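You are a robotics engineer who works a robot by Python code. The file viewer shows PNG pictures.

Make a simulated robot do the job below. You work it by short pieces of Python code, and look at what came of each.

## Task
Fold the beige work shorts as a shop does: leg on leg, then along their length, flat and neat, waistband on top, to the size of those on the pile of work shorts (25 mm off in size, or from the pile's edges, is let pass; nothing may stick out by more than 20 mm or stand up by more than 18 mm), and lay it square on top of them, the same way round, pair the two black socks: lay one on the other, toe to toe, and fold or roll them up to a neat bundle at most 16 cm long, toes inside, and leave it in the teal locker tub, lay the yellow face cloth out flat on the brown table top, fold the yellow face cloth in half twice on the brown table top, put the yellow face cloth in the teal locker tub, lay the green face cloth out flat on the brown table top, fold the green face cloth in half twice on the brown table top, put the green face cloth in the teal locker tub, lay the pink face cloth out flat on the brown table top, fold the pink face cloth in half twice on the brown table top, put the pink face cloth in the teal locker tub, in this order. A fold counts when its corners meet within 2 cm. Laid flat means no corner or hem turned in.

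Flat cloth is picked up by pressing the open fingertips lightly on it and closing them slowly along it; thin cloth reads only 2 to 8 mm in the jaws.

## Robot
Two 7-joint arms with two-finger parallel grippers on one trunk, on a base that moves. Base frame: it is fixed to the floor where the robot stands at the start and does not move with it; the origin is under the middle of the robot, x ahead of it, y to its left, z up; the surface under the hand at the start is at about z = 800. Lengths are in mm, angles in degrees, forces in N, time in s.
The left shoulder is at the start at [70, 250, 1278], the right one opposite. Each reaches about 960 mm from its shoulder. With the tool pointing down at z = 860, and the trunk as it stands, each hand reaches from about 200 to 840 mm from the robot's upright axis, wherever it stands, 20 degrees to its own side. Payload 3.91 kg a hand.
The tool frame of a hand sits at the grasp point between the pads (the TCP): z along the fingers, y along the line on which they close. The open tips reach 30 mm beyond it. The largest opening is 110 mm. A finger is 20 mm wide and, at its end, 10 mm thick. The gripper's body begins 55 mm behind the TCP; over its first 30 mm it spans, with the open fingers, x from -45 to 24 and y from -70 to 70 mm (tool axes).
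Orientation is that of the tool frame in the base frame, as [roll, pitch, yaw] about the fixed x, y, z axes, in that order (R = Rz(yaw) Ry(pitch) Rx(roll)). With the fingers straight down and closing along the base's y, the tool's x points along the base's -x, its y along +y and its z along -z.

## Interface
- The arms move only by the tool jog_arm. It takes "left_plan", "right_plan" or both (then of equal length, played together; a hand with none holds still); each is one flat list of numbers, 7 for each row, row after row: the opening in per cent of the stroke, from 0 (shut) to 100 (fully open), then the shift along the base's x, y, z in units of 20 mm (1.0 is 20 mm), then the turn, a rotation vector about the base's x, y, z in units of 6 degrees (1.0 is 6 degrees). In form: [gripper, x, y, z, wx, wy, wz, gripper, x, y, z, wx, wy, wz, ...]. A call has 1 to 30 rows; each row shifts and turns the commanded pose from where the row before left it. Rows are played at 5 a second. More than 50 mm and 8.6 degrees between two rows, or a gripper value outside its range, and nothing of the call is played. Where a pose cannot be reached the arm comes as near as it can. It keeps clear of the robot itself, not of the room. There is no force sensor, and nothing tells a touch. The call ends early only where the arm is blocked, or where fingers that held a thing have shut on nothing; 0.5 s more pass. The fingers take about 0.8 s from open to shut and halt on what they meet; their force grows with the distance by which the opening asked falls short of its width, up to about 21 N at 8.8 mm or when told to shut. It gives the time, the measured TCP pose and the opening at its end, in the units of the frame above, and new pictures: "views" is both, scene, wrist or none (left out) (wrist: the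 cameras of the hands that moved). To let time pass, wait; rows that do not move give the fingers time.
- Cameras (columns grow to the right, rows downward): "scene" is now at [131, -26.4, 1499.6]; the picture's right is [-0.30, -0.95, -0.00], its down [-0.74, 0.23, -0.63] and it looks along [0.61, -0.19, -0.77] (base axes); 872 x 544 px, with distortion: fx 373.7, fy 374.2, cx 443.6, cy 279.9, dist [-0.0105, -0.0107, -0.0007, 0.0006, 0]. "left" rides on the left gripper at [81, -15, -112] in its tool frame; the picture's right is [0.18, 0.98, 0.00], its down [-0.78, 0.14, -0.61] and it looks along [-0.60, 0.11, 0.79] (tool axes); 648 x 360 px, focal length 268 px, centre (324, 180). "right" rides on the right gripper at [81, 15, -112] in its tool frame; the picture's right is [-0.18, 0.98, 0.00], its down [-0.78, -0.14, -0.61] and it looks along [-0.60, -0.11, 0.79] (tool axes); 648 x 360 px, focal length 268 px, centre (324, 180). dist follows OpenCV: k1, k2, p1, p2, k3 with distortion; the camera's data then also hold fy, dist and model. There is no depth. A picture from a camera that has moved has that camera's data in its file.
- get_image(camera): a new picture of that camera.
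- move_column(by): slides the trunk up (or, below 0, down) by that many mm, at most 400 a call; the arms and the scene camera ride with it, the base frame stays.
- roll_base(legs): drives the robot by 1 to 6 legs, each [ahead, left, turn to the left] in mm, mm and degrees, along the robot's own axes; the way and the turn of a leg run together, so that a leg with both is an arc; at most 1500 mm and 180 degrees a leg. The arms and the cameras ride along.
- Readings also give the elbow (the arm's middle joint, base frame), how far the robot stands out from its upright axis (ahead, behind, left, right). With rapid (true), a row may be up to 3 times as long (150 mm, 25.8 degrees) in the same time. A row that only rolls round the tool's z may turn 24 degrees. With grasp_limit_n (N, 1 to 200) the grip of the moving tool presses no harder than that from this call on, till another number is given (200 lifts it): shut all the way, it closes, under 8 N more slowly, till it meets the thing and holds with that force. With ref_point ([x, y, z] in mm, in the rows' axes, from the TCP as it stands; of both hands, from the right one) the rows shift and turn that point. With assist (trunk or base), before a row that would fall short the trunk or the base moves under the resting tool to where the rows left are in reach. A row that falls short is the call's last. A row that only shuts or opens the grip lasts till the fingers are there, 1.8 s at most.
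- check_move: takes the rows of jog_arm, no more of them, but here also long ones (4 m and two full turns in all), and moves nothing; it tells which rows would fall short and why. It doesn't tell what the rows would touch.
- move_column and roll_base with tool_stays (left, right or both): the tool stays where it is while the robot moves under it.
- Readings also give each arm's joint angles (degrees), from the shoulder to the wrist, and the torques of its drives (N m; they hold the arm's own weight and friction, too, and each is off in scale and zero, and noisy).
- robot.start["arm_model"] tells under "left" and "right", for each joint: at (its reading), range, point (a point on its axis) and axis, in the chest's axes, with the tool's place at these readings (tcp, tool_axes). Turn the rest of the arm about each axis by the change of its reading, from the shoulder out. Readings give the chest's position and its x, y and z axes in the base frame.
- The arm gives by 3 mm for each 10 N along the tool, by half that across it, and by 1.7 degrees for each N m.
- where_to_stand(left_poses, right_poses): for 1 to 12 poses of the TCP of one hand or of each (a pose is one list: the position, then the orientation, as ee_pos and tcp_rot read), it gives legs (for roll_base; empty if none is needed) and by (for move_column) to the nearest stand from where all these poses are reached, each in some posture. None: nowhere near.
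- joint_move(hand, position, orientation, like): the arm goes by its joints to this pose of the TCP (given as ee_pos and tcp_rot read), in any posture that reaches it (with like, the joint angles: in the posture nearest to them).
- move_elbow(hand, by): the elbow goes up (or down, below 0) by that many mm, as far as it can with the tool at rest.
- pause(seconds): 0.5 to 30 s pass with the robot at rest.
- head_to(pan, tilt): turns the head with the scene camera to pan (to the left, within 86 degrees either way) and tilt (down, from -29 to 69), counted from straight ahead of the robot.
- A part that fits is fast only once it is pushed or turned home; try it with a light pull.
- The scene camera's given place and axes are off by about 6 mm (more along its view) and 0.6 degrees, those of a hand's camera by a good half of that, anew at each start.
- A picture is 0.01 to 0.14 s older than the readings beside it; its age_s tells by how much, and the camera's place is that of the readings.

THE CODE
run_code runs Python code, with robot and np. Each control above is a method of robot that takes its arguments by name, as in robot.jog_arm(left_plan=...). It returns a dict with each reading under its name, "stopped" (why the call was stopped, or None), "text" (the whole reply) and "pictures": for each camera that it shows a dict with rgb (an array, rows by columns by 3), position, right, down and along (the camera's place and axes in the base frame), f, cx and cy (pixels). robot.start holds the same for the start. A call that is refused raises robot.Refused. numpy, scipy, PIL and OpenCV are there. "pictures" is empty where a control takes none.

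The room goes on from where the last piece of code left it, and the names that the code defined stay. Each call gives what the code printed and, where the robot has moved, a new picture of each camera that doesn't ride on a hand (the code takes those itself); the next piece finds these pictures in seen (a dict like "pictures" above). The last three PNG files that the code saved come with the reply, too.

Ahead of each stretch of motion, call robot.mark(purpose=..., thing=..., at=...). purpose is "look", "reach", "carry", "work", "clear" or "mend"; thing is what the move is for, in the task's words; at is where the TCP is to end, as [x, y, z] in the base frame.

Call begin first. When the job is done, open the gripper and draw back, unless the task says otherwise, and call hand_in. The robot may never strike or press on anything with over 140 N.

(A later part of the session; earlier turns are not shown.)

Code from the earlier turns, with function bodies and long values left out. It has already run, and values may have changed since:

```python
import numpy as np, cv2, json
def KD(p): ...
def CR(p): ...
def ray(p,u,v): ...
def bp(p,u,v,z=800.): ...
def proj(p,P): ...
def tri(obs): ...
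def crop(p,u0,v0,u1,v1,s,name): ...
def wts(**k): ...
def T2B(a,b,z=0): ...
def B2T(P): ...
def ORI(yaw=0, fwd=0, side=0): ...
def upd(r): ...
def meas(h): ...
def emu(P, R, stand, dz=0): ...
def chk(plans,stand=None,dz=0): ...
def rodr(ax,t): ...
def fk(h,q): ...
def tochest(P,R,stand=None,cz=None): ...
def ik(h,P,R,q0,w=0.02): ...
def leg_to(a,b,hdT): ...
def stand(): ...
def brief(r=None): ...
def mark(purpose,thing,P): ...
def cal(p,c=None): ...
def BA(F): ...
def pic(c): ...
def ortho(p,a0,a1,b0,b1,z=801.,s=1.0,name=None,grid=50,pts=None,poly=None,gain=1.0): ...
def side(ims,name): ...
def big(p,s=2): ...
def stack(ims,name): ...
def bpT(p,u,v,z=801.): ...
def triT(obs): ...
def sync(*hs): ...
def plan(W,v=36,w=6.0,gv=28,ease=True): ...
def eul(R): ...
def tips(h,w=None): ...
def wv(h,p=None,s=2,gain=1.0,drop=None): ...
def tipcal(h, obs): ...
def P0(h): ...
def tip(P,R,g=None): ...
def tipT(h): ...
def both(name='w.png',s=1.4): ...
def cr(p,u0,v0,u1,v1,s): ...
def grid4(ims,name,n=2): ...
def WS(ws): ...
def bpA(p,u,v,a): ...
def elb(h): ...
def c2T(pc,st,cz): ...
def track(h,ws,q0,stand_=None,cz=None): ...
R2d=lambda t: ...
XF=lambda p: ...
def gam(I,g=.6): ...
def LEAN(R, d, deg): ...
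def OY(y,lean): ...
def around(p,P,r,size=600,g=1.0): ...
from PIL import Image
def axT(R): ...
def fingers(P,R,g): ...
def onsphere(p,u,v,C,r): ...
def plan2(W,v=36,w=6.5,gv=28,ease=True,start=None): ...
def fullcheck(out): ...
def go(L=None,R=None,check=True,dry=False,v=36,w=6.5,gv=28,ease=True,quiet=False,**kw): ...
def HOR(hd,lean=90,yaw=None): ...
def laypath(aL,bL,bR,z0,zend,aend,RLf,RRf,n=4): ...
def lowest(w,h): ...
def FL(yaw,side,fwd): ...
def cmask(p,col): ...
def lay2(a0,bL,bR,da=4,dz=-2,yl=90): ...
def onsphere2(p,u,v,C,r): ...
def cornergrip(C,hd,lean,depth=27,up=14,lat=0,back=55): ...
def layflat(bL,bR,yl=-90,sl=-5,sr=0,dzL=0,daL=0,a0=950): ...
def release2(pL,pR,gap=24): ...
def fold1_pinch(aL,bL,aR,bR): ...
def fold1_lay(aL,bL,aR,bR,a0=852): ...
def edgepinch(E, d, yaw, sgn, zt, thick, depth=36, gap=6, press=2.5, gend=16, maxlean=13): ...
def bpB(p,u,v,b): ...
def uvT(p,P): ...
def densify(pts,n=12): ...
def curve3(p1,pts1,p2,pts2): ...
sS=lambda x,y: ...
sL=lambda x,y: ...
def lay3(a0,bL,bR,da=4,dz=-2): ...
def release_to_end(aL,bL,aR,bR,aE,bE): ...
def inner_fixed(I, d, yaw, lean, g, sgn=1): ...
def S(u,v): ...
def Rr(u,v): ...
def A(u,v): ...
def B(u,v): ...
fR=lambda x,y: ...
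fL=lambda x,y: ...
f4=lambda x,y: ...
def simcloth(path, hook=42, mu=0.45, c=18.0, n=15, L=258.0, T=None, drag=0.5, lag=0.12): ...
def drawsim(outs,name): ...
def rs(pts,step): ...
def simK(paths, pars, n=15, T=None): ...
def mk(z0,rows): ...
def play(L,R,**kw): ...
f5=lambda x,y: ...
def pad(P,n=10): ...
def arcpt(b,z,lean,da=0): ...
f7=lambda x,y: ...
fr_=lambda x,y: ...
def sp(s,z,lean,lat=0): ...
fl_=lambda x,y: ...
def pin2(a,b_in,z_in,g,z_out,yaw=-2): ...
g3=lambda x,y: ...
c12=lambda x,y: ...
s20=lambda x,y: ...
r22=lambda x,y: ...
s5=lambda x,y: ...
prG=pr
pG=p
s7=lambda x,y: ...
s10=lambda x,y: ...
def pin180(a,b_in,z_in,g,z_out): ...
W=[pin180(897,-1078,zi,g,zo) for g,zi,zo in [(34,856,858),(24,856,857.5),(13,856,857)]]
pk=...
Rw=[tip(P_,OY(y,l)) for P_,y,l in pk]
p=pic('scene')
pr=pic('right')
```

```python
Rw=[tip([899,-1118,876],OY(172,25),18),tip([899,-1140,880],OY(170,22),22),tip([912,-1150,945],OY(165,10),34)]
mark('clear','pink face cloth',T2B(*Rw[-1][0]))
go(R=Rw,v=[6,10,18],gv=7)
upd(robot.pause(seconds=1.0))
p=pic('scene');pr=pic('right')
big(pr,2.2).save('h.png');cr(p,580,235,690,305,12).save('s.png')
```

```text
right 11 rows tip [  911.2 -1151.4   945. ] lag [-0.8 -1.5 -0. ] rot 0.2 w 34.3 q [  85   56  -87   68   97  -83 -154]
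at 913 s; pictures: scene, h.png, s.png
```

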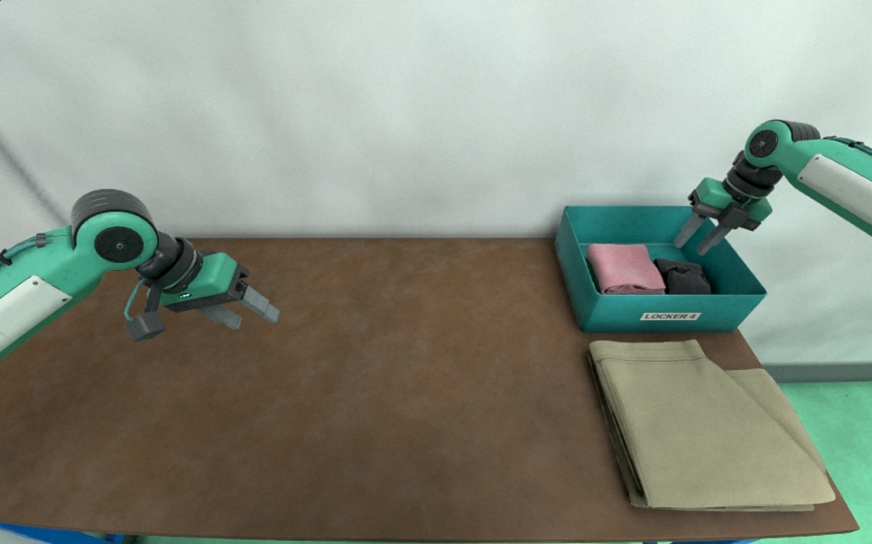

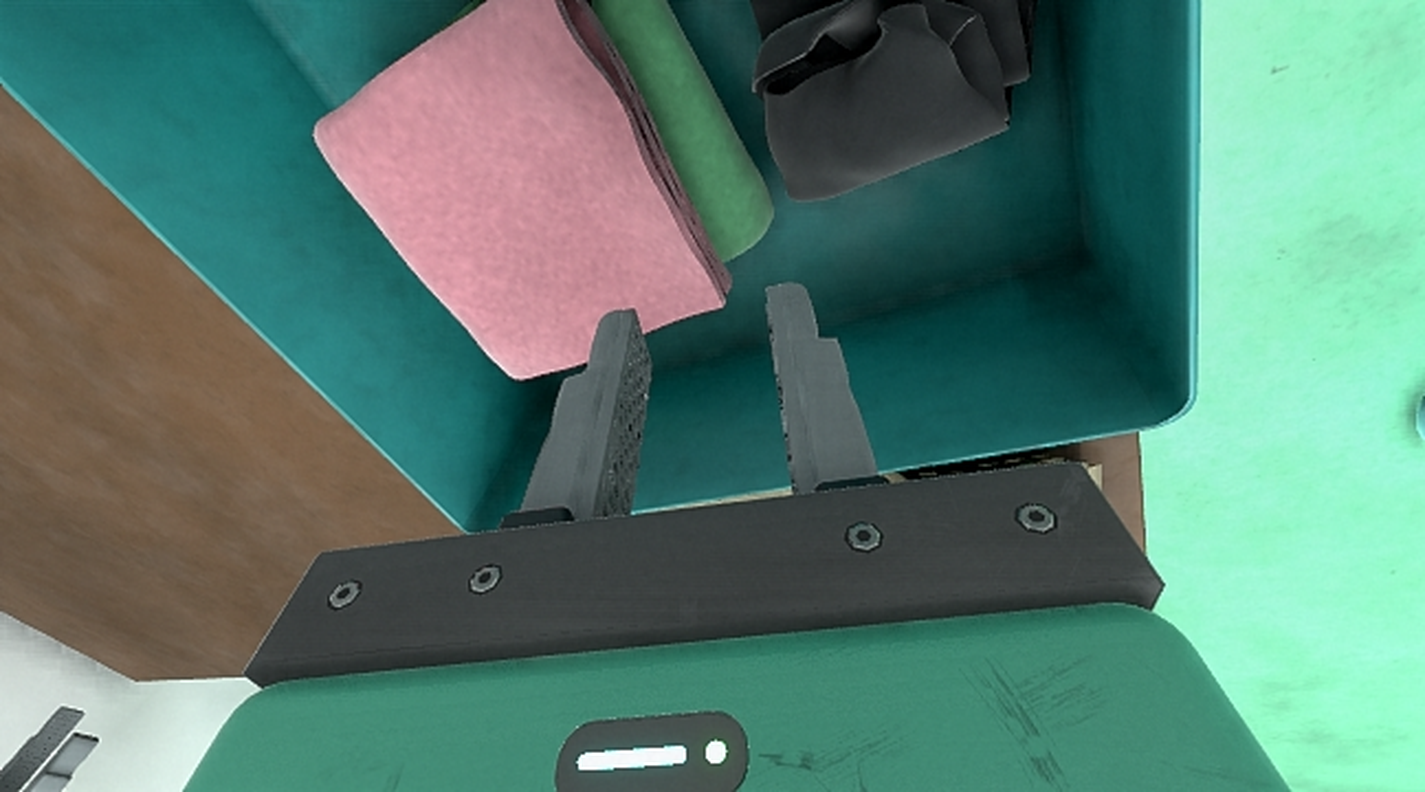

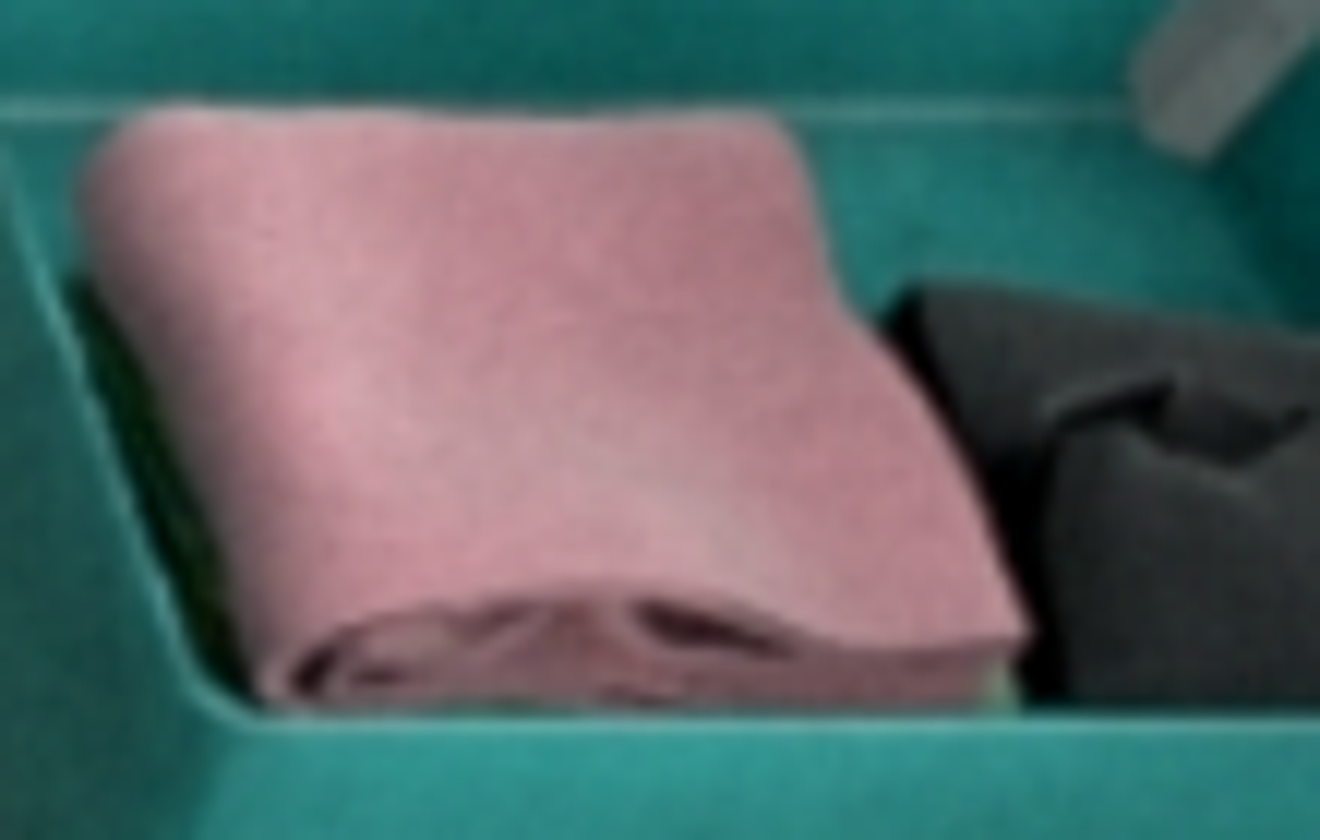

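```python
s12=lambda x,y:(580+x/12,235+y/12)
print('T1',triT([(p,*s12(1030,632)),(pr,*r22(725,305))]))
print('B',[bpT(pr,*r22(731,284),z) for z in (848,853)],[bpA(p,*s12(985,690),a) for a in (882,888)])
print('far-left',triT([(p,*s12(110,135)),(pr,*r22(316,130))]),'far-right',bpA(p,*s12(775,115),1005))
ims=np.mean([pic('scene')['rgb'].astype(float) for _ in range(10)],0)
g=(255*(ims/255)**0.5).astype('uint8')
a_=Image.fromarray(g[238:300,576:630]).resize((54*14,62*14),Image.BICUBIC)
b_=Image.fromarray((255*(pG['rgb']/255.)**0.5).astype('uint8')[238:300,576:630]).resize((54*14,62*14),Image.BICUBIC)
side([a_,b_],'s.png'); cr(pr,290,90,370,160,13).save('h.png')
```

```text
T1 (array([  880.5, -1128. ,   868.8]), array([0., 0.]))
B [array([  879.3, -1126.9,   848. ]), array([  881.5, -1128.7,   853. ])] [array([  882. , -1127.7,   852.5]), array([  888. , -1132.9,   845.8])]
far-left (array([ 1007.2, -1006.8,   867.5]), array([2.3, 2.3])) far-right [ 1005.  -1127.6   876.7]
at 913 s; pictures: s.png, h.png
```

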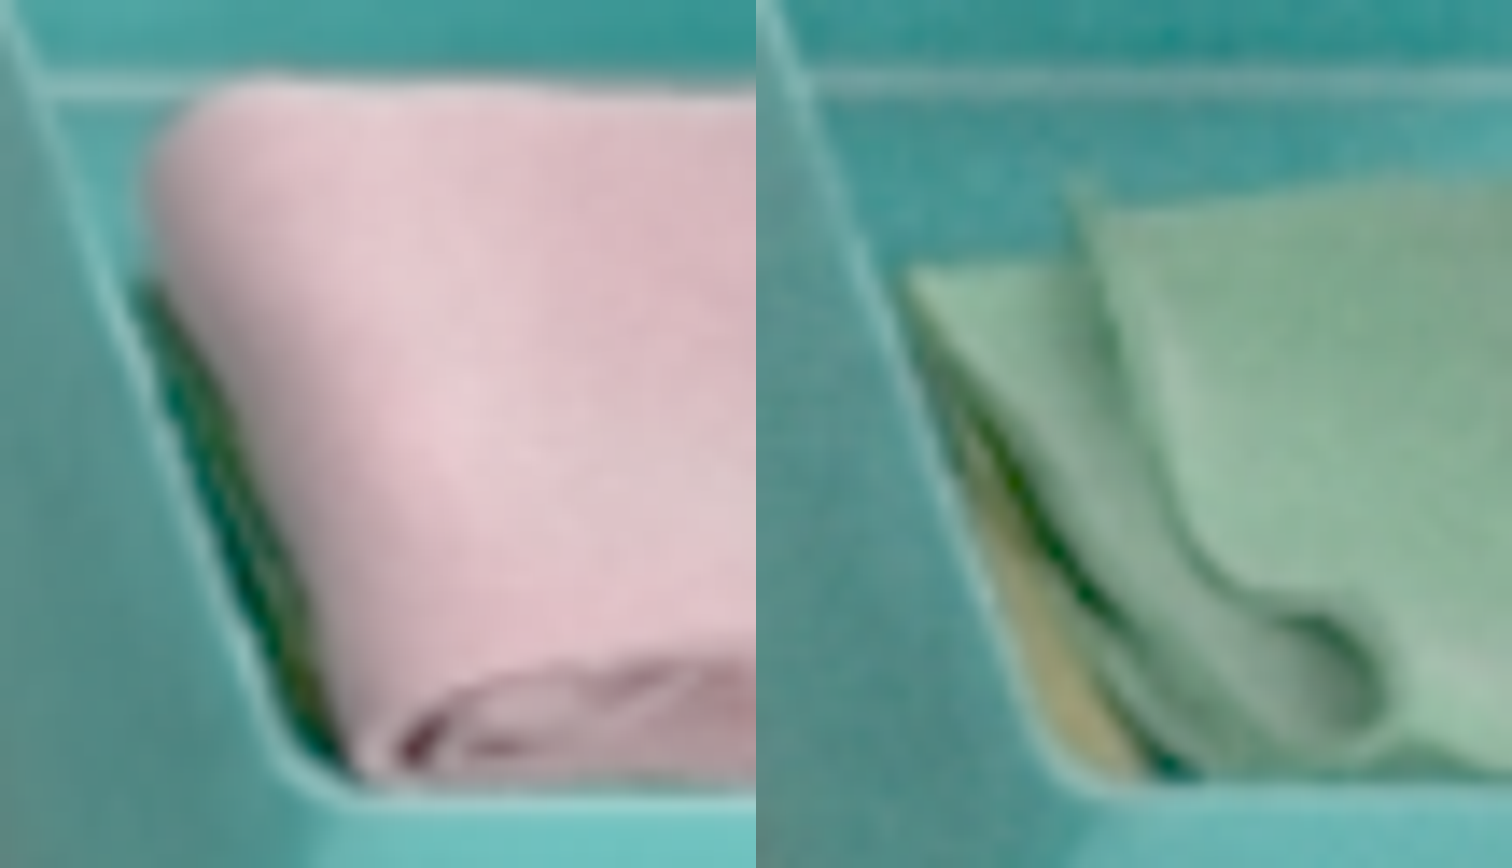

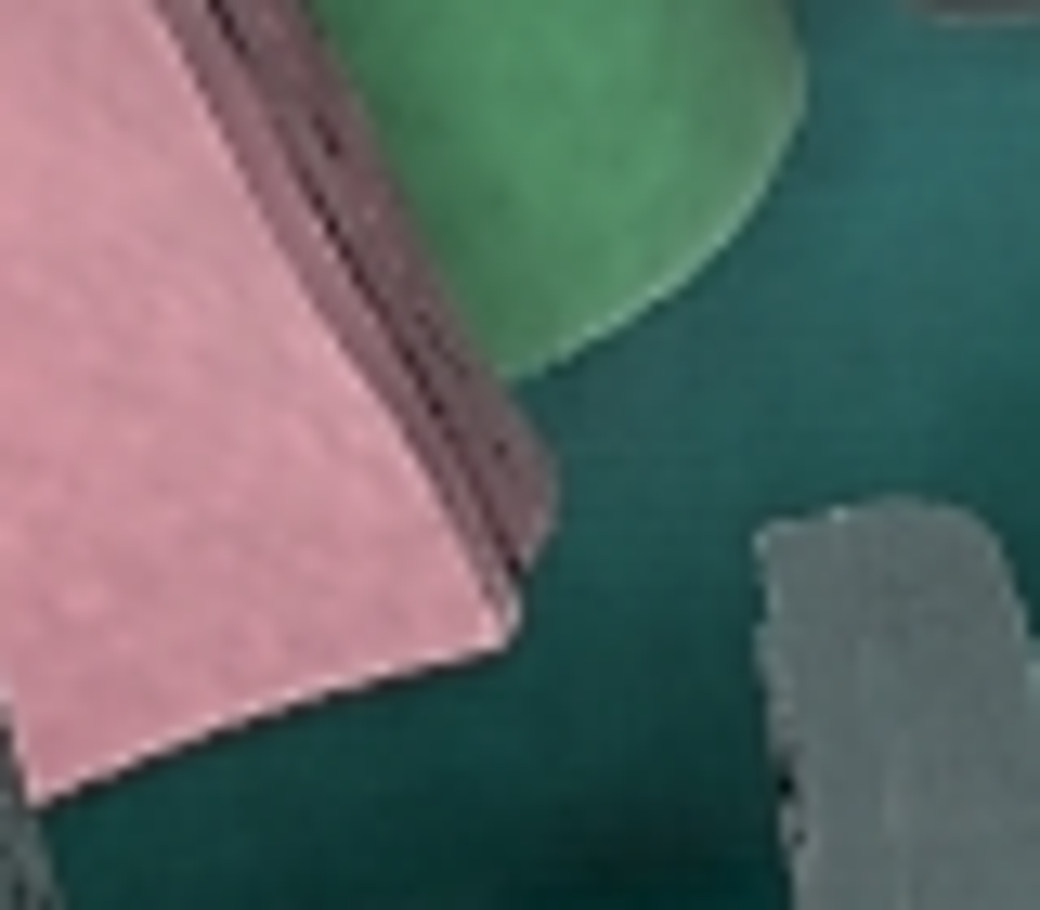

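```python
Rl=LEAN(OY(175,0),(1,0),-10)
w_=tip([977,-1040,915],Rl,34); print(lowest(w_,'right'), np.array(w_[0])+81*axT(Rl)[0]-112*axT(Rl)[2])
mark('look','green face cloth',T2B(*w_[0]))
go(R=[w_],v=24)
p=pic('scene');pr=pic('right')
im=np.mean([pic('right')['rgb'].astype(float) for _ in range(5)],0)
u0,v0=(uvT(pr,(1000,-1025,848))-[70,50]).astype(int); v0=max(v0,0); print(u0,v0,B2T(pr['position']).round(0))
Image.fromarray((255*(im/255)**0.65).astype('uint8')[v0:v0+95,u0:u0+140]).resize((1540,1045),Image.BICUBIC).save('h.png')
```

```text
{'body': np.float64(993.6), 'tip': np.float64(913.1), 'cam': np.float64(1030.4)} [ 1081.12392247 -1047.05961516  1040.83072202]
right 7 rows tip [  976.3 -1041.5   915. ] lag [-0.7 -1.5 -0. ] rot 0.2 w 34.3 q [  86   30  -92   44   93  -94 -161]
218 18 [ 1082. -1064.  1039.]
at 915 s; pictures: scene, h.png
```

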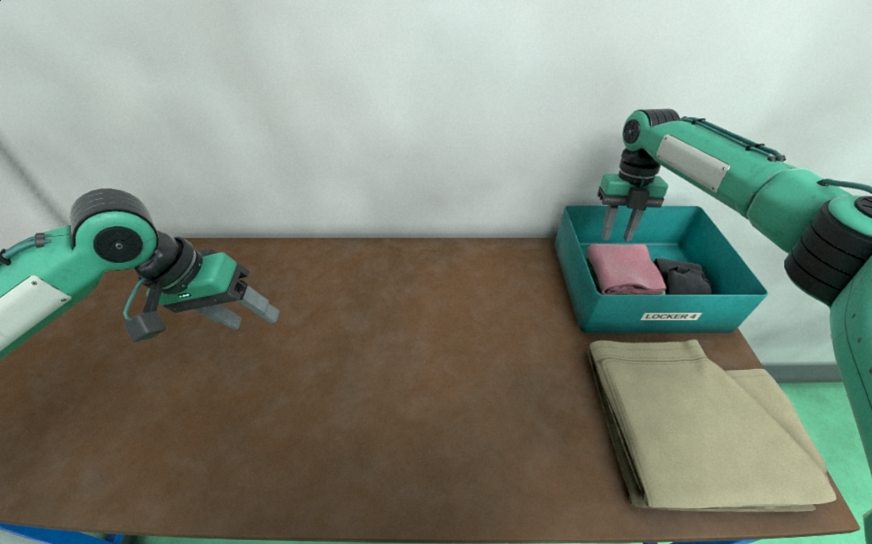

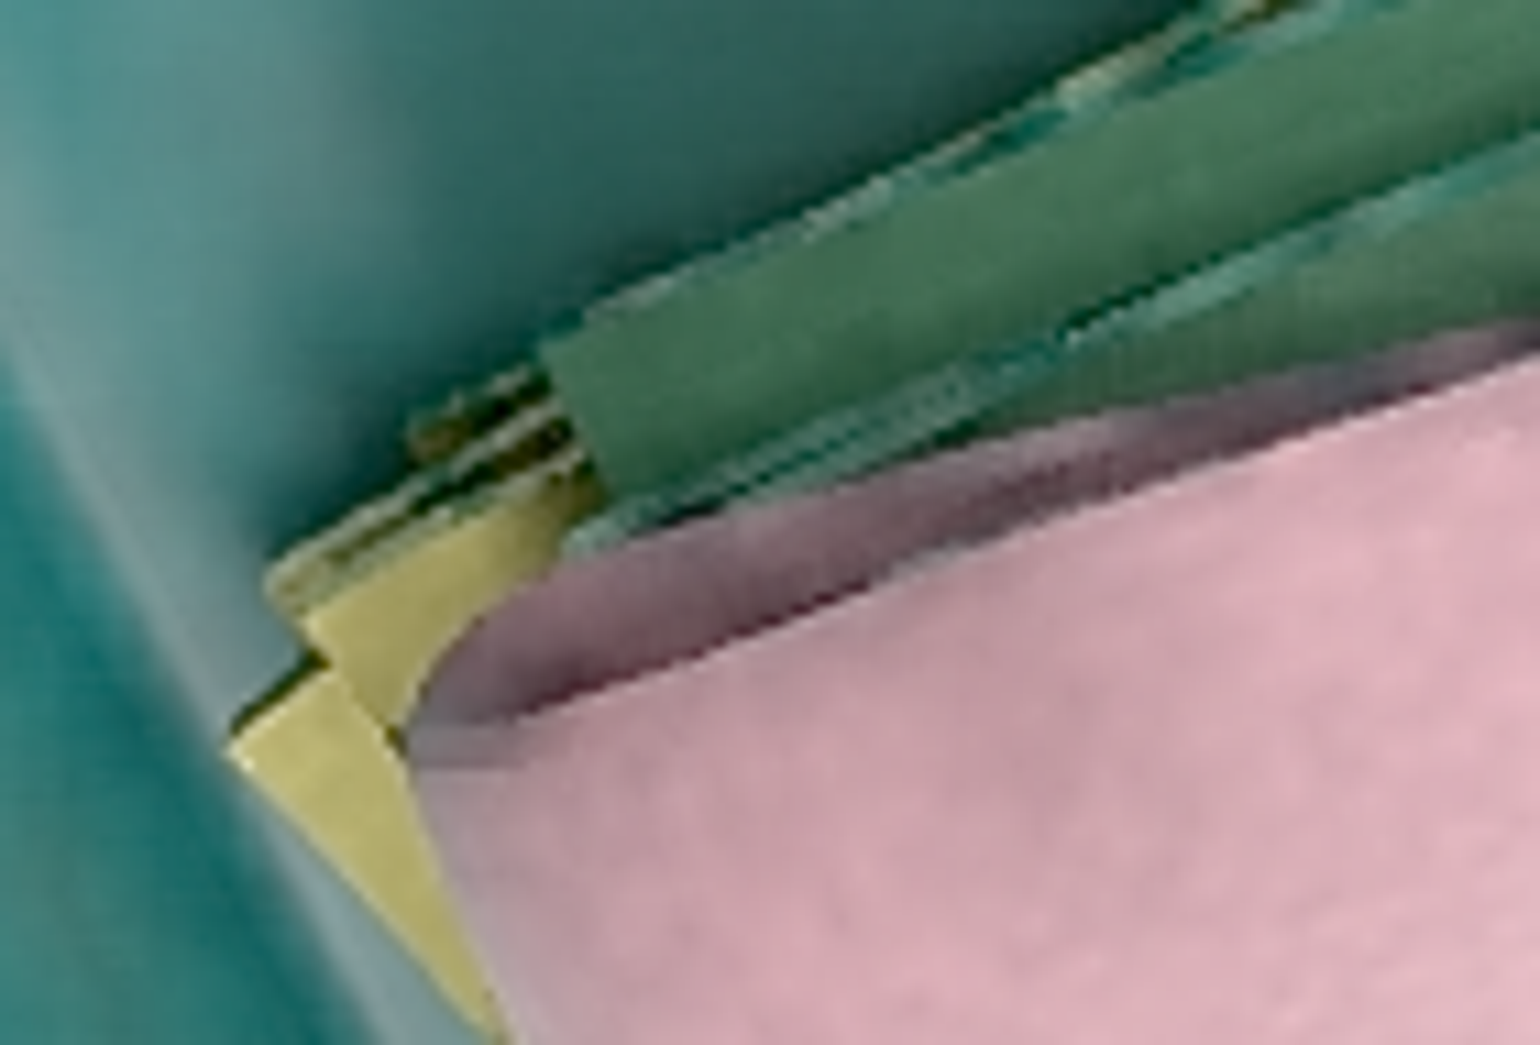

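```python
c11=lambda x,y:(u0+x/11,v0+y/11)
for nm,q,zs in [('y1',(412,435),(806,808,811)),('y2',(266,585),(809,812,815)),('y3',(303,622),(818,821,824)),('y4',(228,747),(814,817,820)),('gB1',(541,348),(824,828)),('gB2',(562,548),(830,834))]:
    print(nm,[bpT(pr,*c11(*q),z) for z in zs])
print('y3',triT([(pr,*c11(303,622)),(prG,55+160/12,10+521/12)]),'y4',triT([(pr,*c11(228,747)),(prG,55+122/12,10+715/12)]),'gB1',triT([(pr,*c11(541,348)),(prG,55+396/12,10+236/12)]))
for a in (1003,1007,1011): print('pink underside',bpA(pr,*c11(640,530),a),bpA(pr,*c11(950,440),a))
for P_ in [(997,-1006,839),(1001,-1021,844),(1001,-1029,858)]: print(P_,((uvT(pr,P_)+.5-[u0,v0])*11).round())
big(pr,2.4).save('h.png')
```

```text
y1 [array([ 999.9, -992.6,  806. ]), array([1000.6, -993.2,  808. ]), array([1001.7, -994.1,  811. ])]
y2 [array([ 993.6, -977.4,  809. ]), array([ 994.7, -978.5,  812. ]), array([ 995.9, -979.7,  815. ])]
y3 [array([ 993.6, -982.1,  818. ]), array([ 994.8, -983.2,  821. ]), array([ 996. , -984.3,  824. ])]
y4 [array([ 984.3, -970. ,  814. ]), array([ 985.6, -971.3,  817. ]), array([ 986.9, -972.5,  820. ])]
gB1 [array([ 1009.1, -1009.3,   824. ]), array([ 1010.5, -1010.3,   828. ])]
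gB2 [array([  998.1, -1006.6,   830. ]), array([  999.7, -1007.7,   834. ])]
y3 (array([ 998.4, -987.7,  829.7]), array([1.2, 1.2])) y4 (array([ 987., -974.,  820.]), array([1.3, 1.3])) gB1 (array([ 1010.8, -1011.4,   828.5]), array([0.9, 0.9]))
pink underside [ 1003.  -1015.6   843.3] [ 1003.  -1037.4   843.9]
pink underside [ 1007.  -1018.1   853.3] [ 1007.  -1038.7   853.8]
pink underside [ 1011.  -1020.6   863.2] [ 1011.  -1040.1   863.8]
(997, -1006, 839) [549. 623.]
(1001, -1021, 844) [726. 541.]
(1001, -1029, 858) [833. 605.]
at 915 s; pictures: h.png
```

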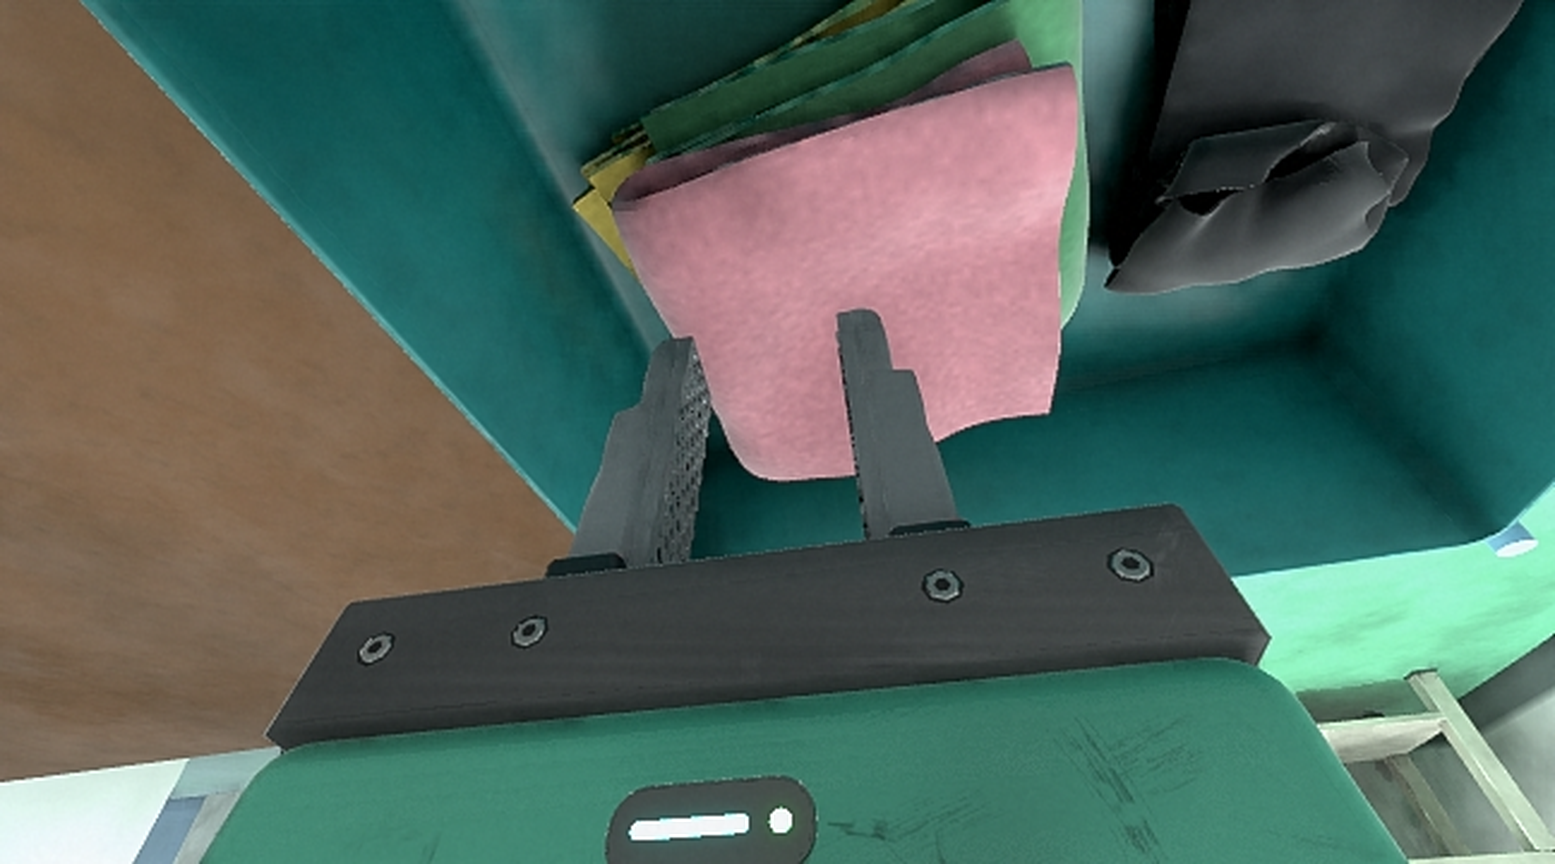

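```python
for q in [(470,20),(540,150),(600,260),(645,340)]: print('junction',bpT(pr,q[0]/2.4,q[1]/2.4,807))
for q in [(100,15),(330,270),(560,520)]: print('rim',bpT(pr,q[0]/2.4,q[1]/2.4,919))
for q in [(60,0),(165,180),(300,390)]: print('junctionG',bpT(prG,*r22(*q),807))
for q,z in [((388,366),818),((330,310),816),((230,230),816),((144,154),820)]: print('yellow hem',bpT(prG,*r22(*q),z))
Image.fromarray((255*(im/255)**0.65).astype('uint8')[0:200,120:330]).resize((1260,1200),Image.BICUBIC).save('h.png')
cr(prG,30,10,220,210,6).save('s.png')
```

```text
junction [1045.4 -967.1  807. ]
junction [1003.8 -966.4  807. ]
junction [ 957.1 -966.1  807. ]
junction [ 913.4 -966.3  807. ]
rim [1079.  -960.2  919. ]
rim [1031.3 -959.1  919. ]
rim [ 935.7 -958.4  919. ]
junctionG [1038.4 -978.9  807. ]
junctionG [ 974.5 -970.7  807. ]
junctionG [ 863.  -961.8  807. ]
yellow hem [  864.5 -1010.1   818. ]
yellow hem [  902.4 -1000.5   816. ]
yellow hem [ 950.3 -983.8  816. ]
yellow hem [ 986.7 -975.4  820. ]
at 915 s; pictures: h.png, s.png
```

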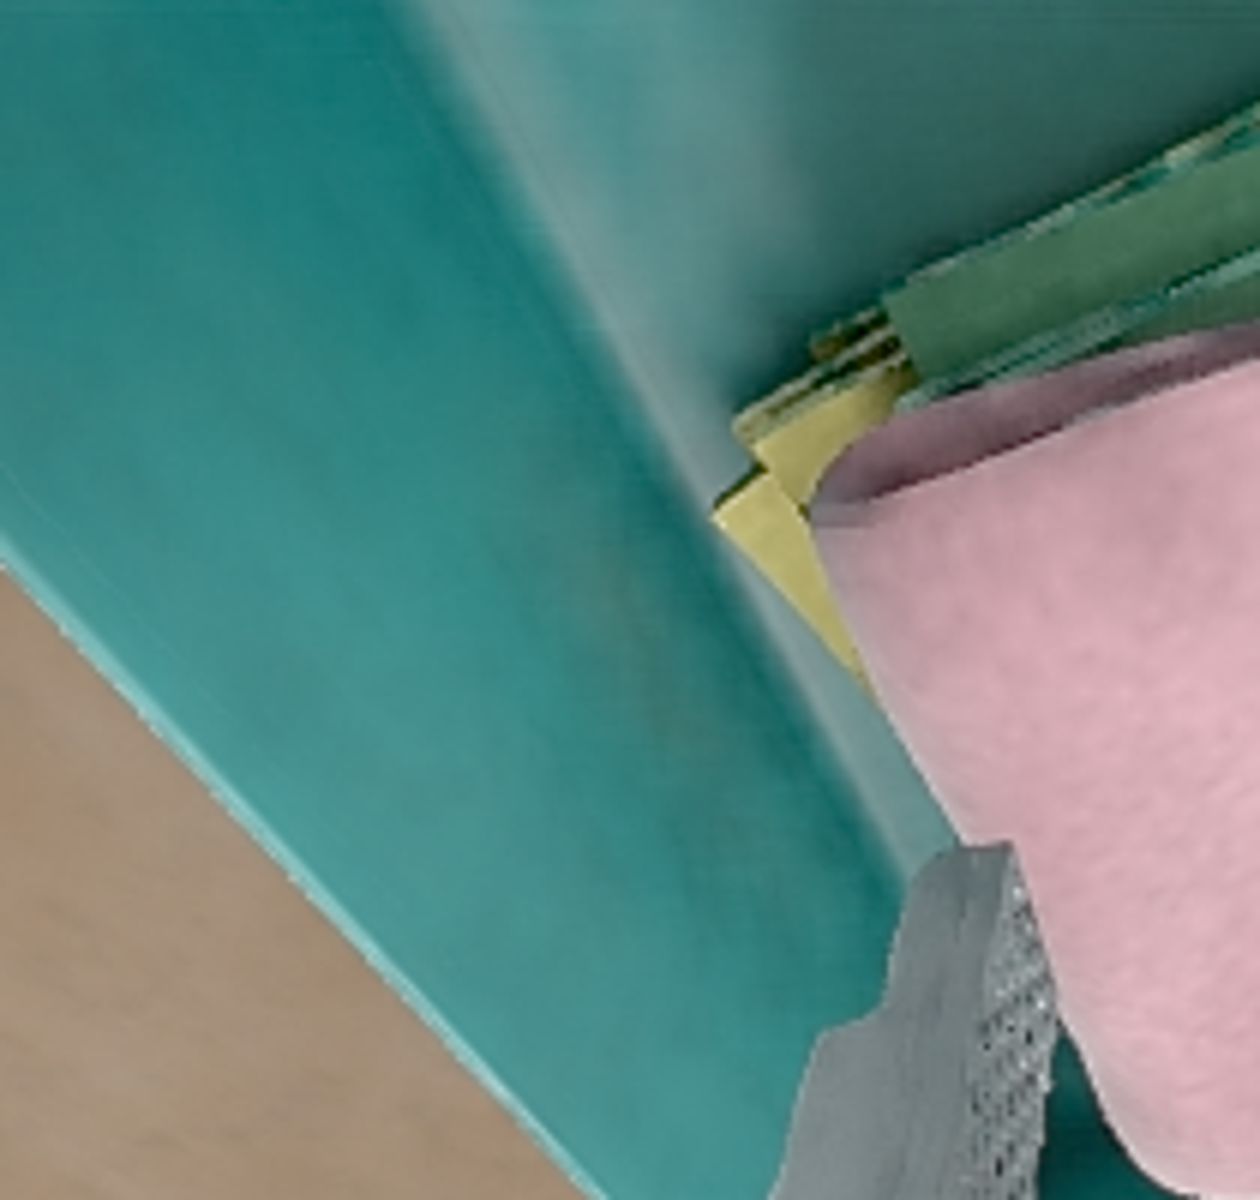

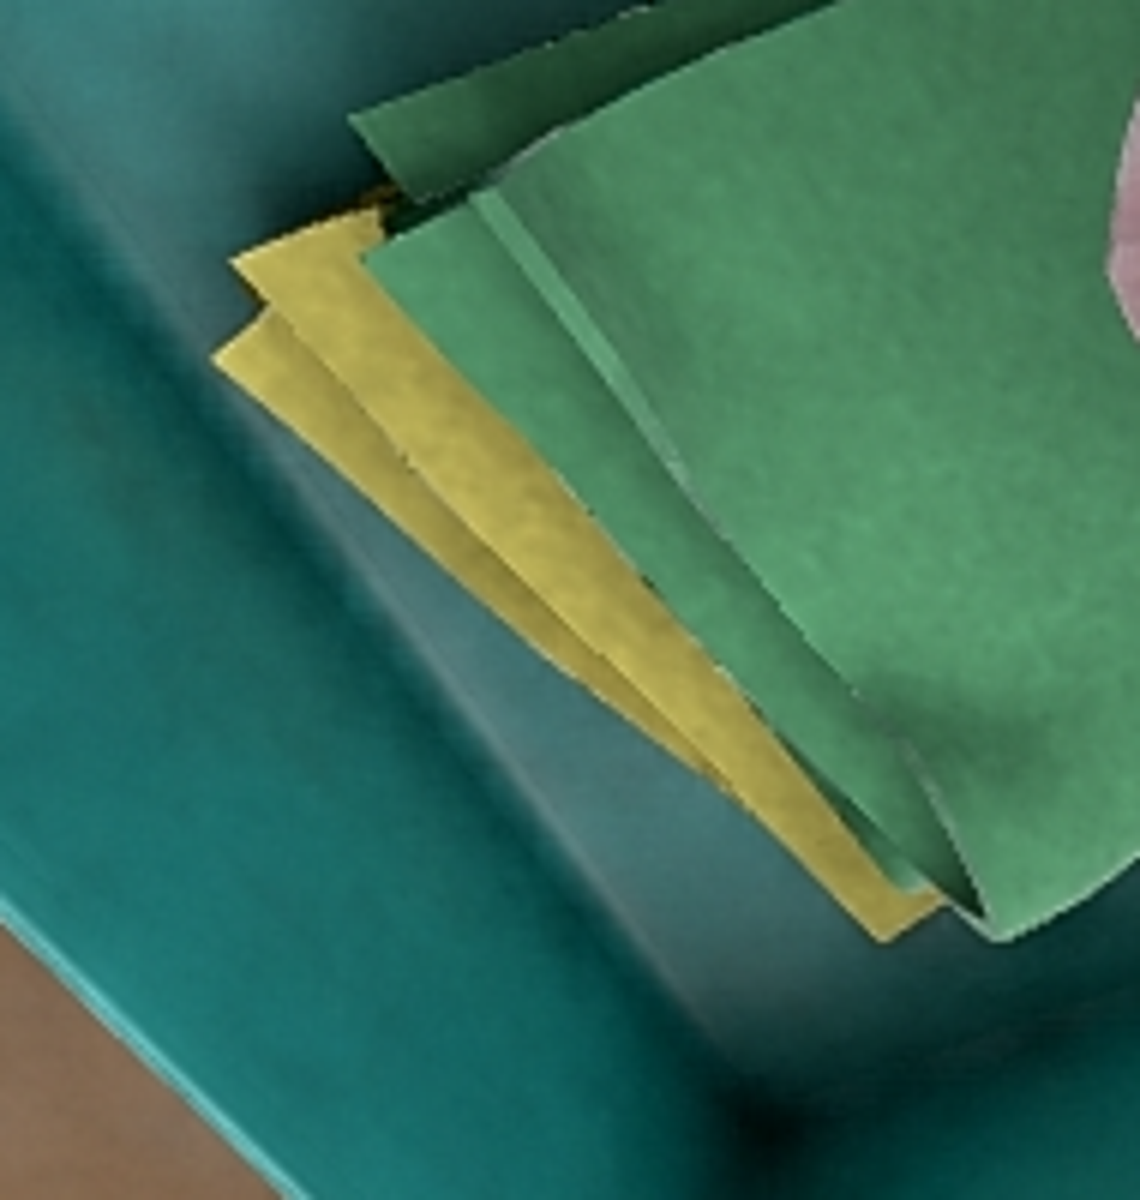

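```python
Rp=OY(178,2)
mark('mend','yellow face cloth',T2B(*tip([940,-1038,852],Rp)[0]))
go(R=[tip([942,-1058,890],Rp,56),tip([940,-1058,853],Rp,56)],v=[16,7])
print(fingers(tipT('right'),Rp,56))
p0=pic('scene');pr0=pic('right')
big(pr0,2.2).save('h.png');cr(p0,580,235,690,305,12).save('s.png')
```

```text
right 10 rows tip [  939.1 -1059.4   853.6] lag [-0.9 -1.4  0.6] rot 0.1 w 56.2 q [  80   43  -92   65   89  -78 -156]
(array([  940.3, -1026.4,   854.8]), array([  937.9, -1092.4,   852.4]))
at 918 s; pictures: scene, h.png, s.png
```

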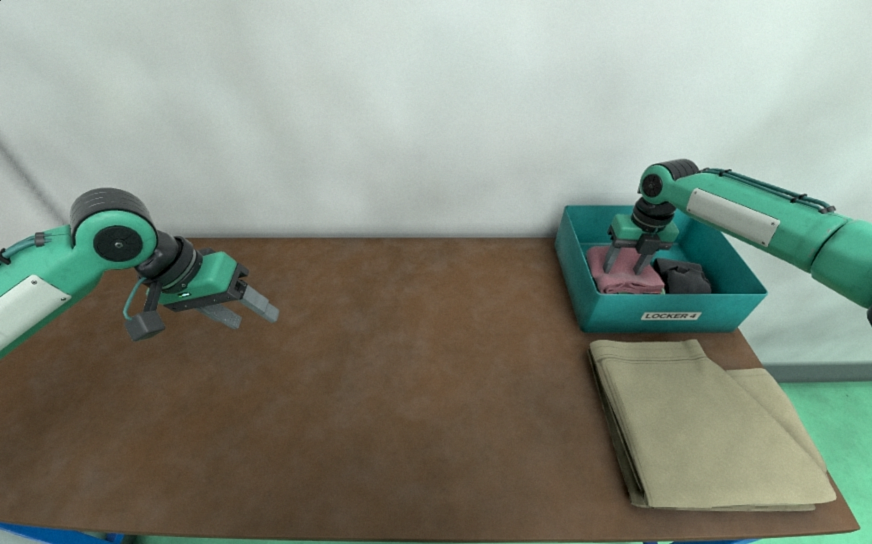

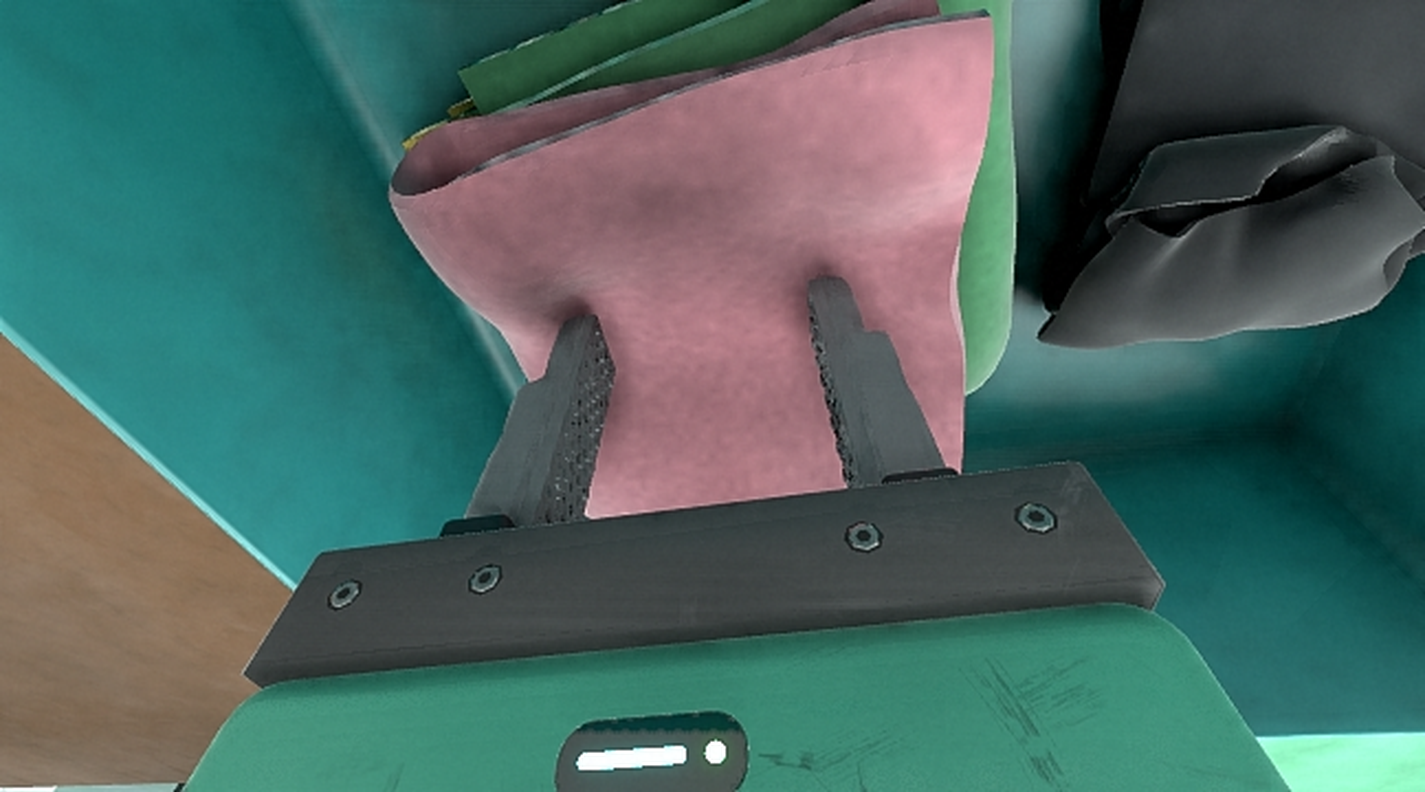

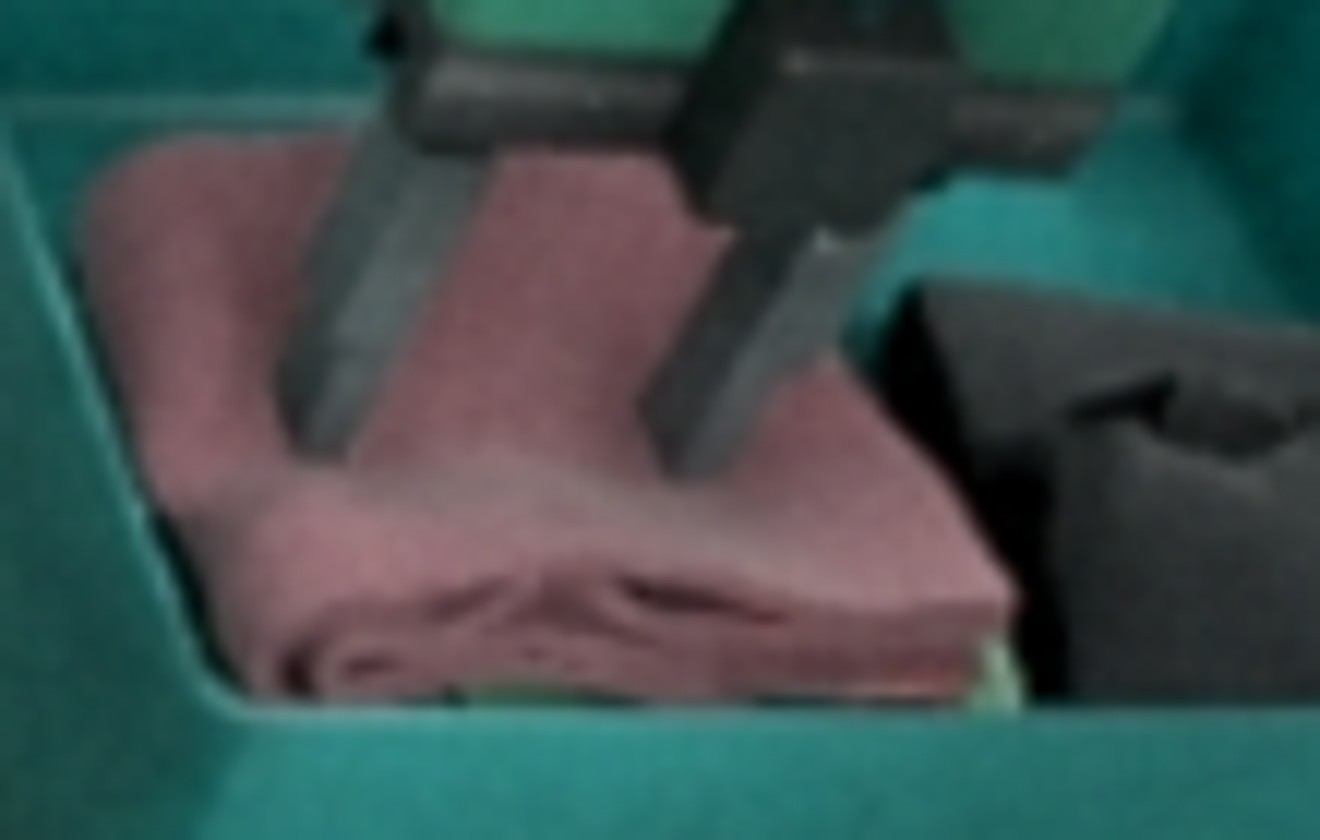

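```python
go(R=[tip([940,-1049,852.5],Rp,56)],v=4,ease=False)
p=pic('scene');pr=pic('right')
G=lambda q:Image.fromarray((255*(q['rgb']/255.)**0.65).astype('uint8')[0:110,160:260]).resize((900,990),Image.BICUBIC)
side([G(pr0),G(pr)],'h.png')
```

```text
right 3 rows tip [  939.1 -1051.8   853.2] lag [-0.9 -2.8  0.7] rot 0.2 w 56.6 q [  80   43  -92   66   89  -78 -155]
at 919 s; pictures: scene, h.png
```

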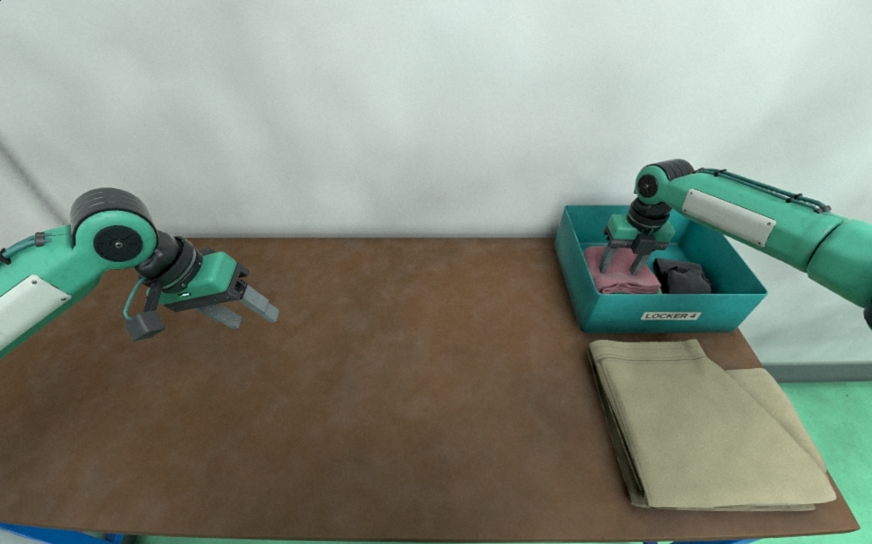

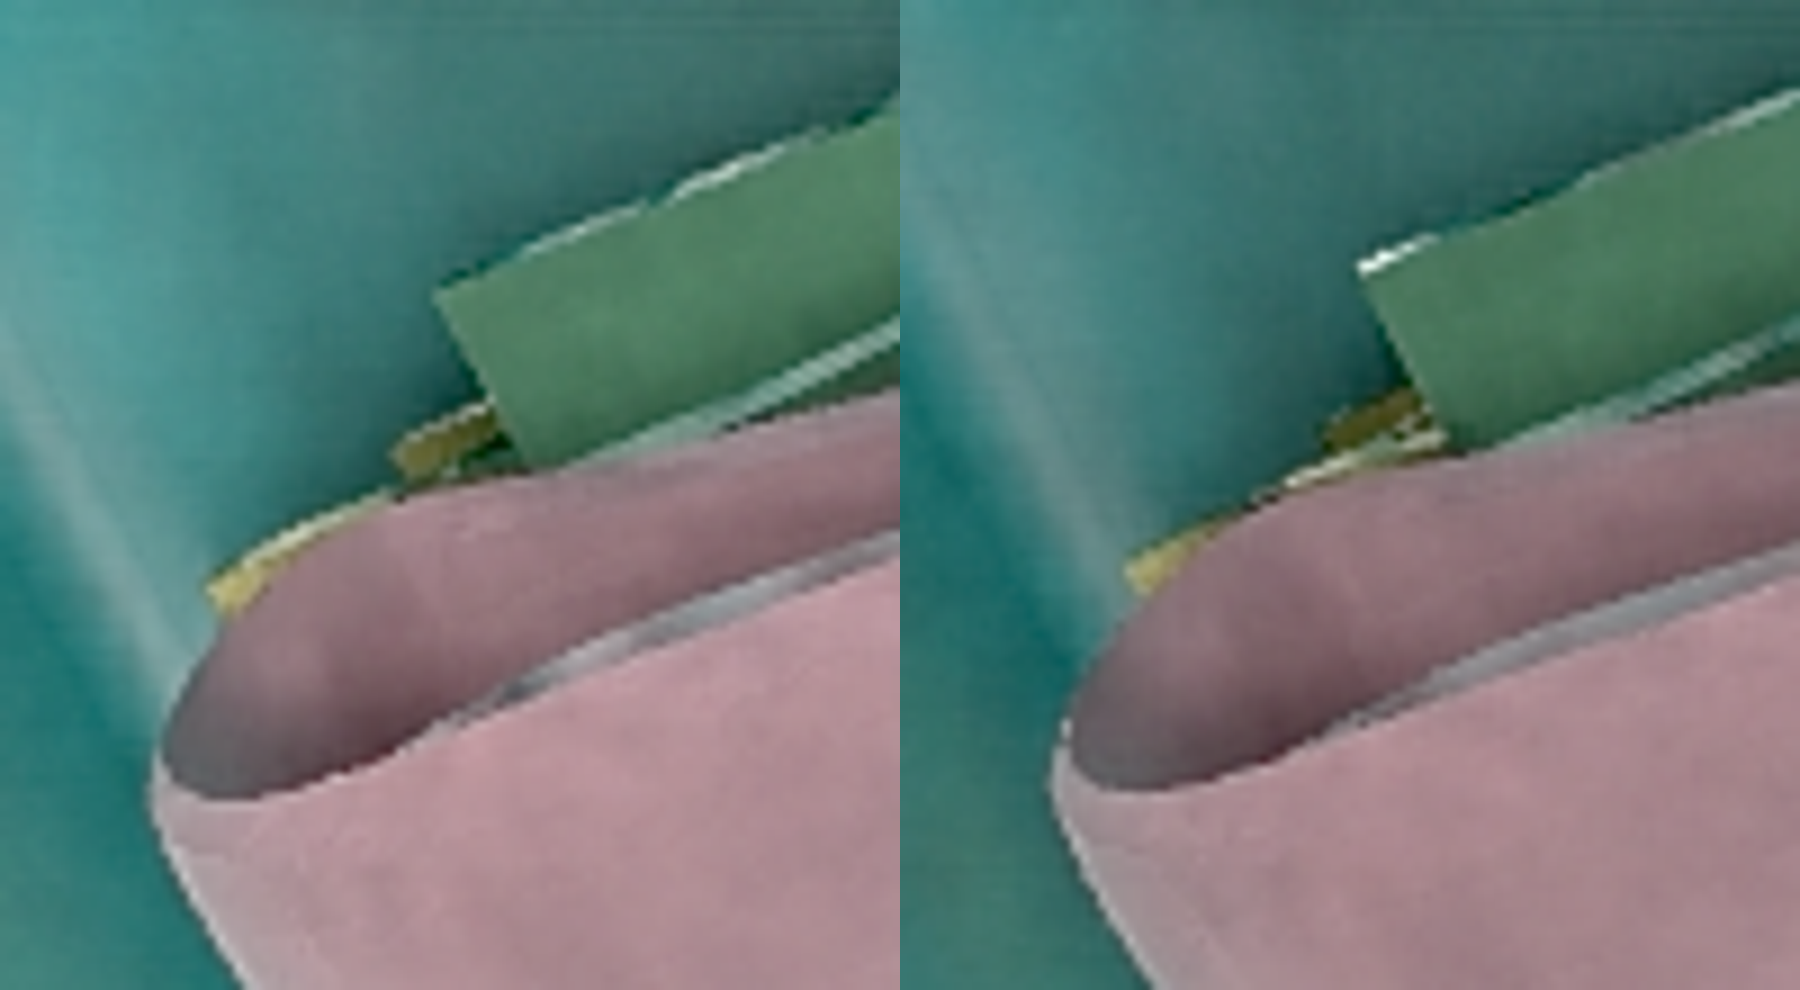

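```python
pr1=pr
go(R=[tip([940,-1032,852.5],Rp,56)],v=5,ease=False)
p=pic('scene');pr=pic('right')
side([G(pr1),G(pr)],'h.png')
print(bpT(pr0,160+390/9,455/9,808),bpT(pr1,160+422/9,432/9,808))
```

```text
right 4 rows tip [  938.7 -1034.2   853.1] lag [-1.3 -2.1  0.6] rot 0.3 w 56.6 q [  81   42  -94   67   89  -78 -153]
[1000.  -991.6  808. ] [1001.1 -987.5  808. ]
at 920 s; pictures: scene, h.png
```

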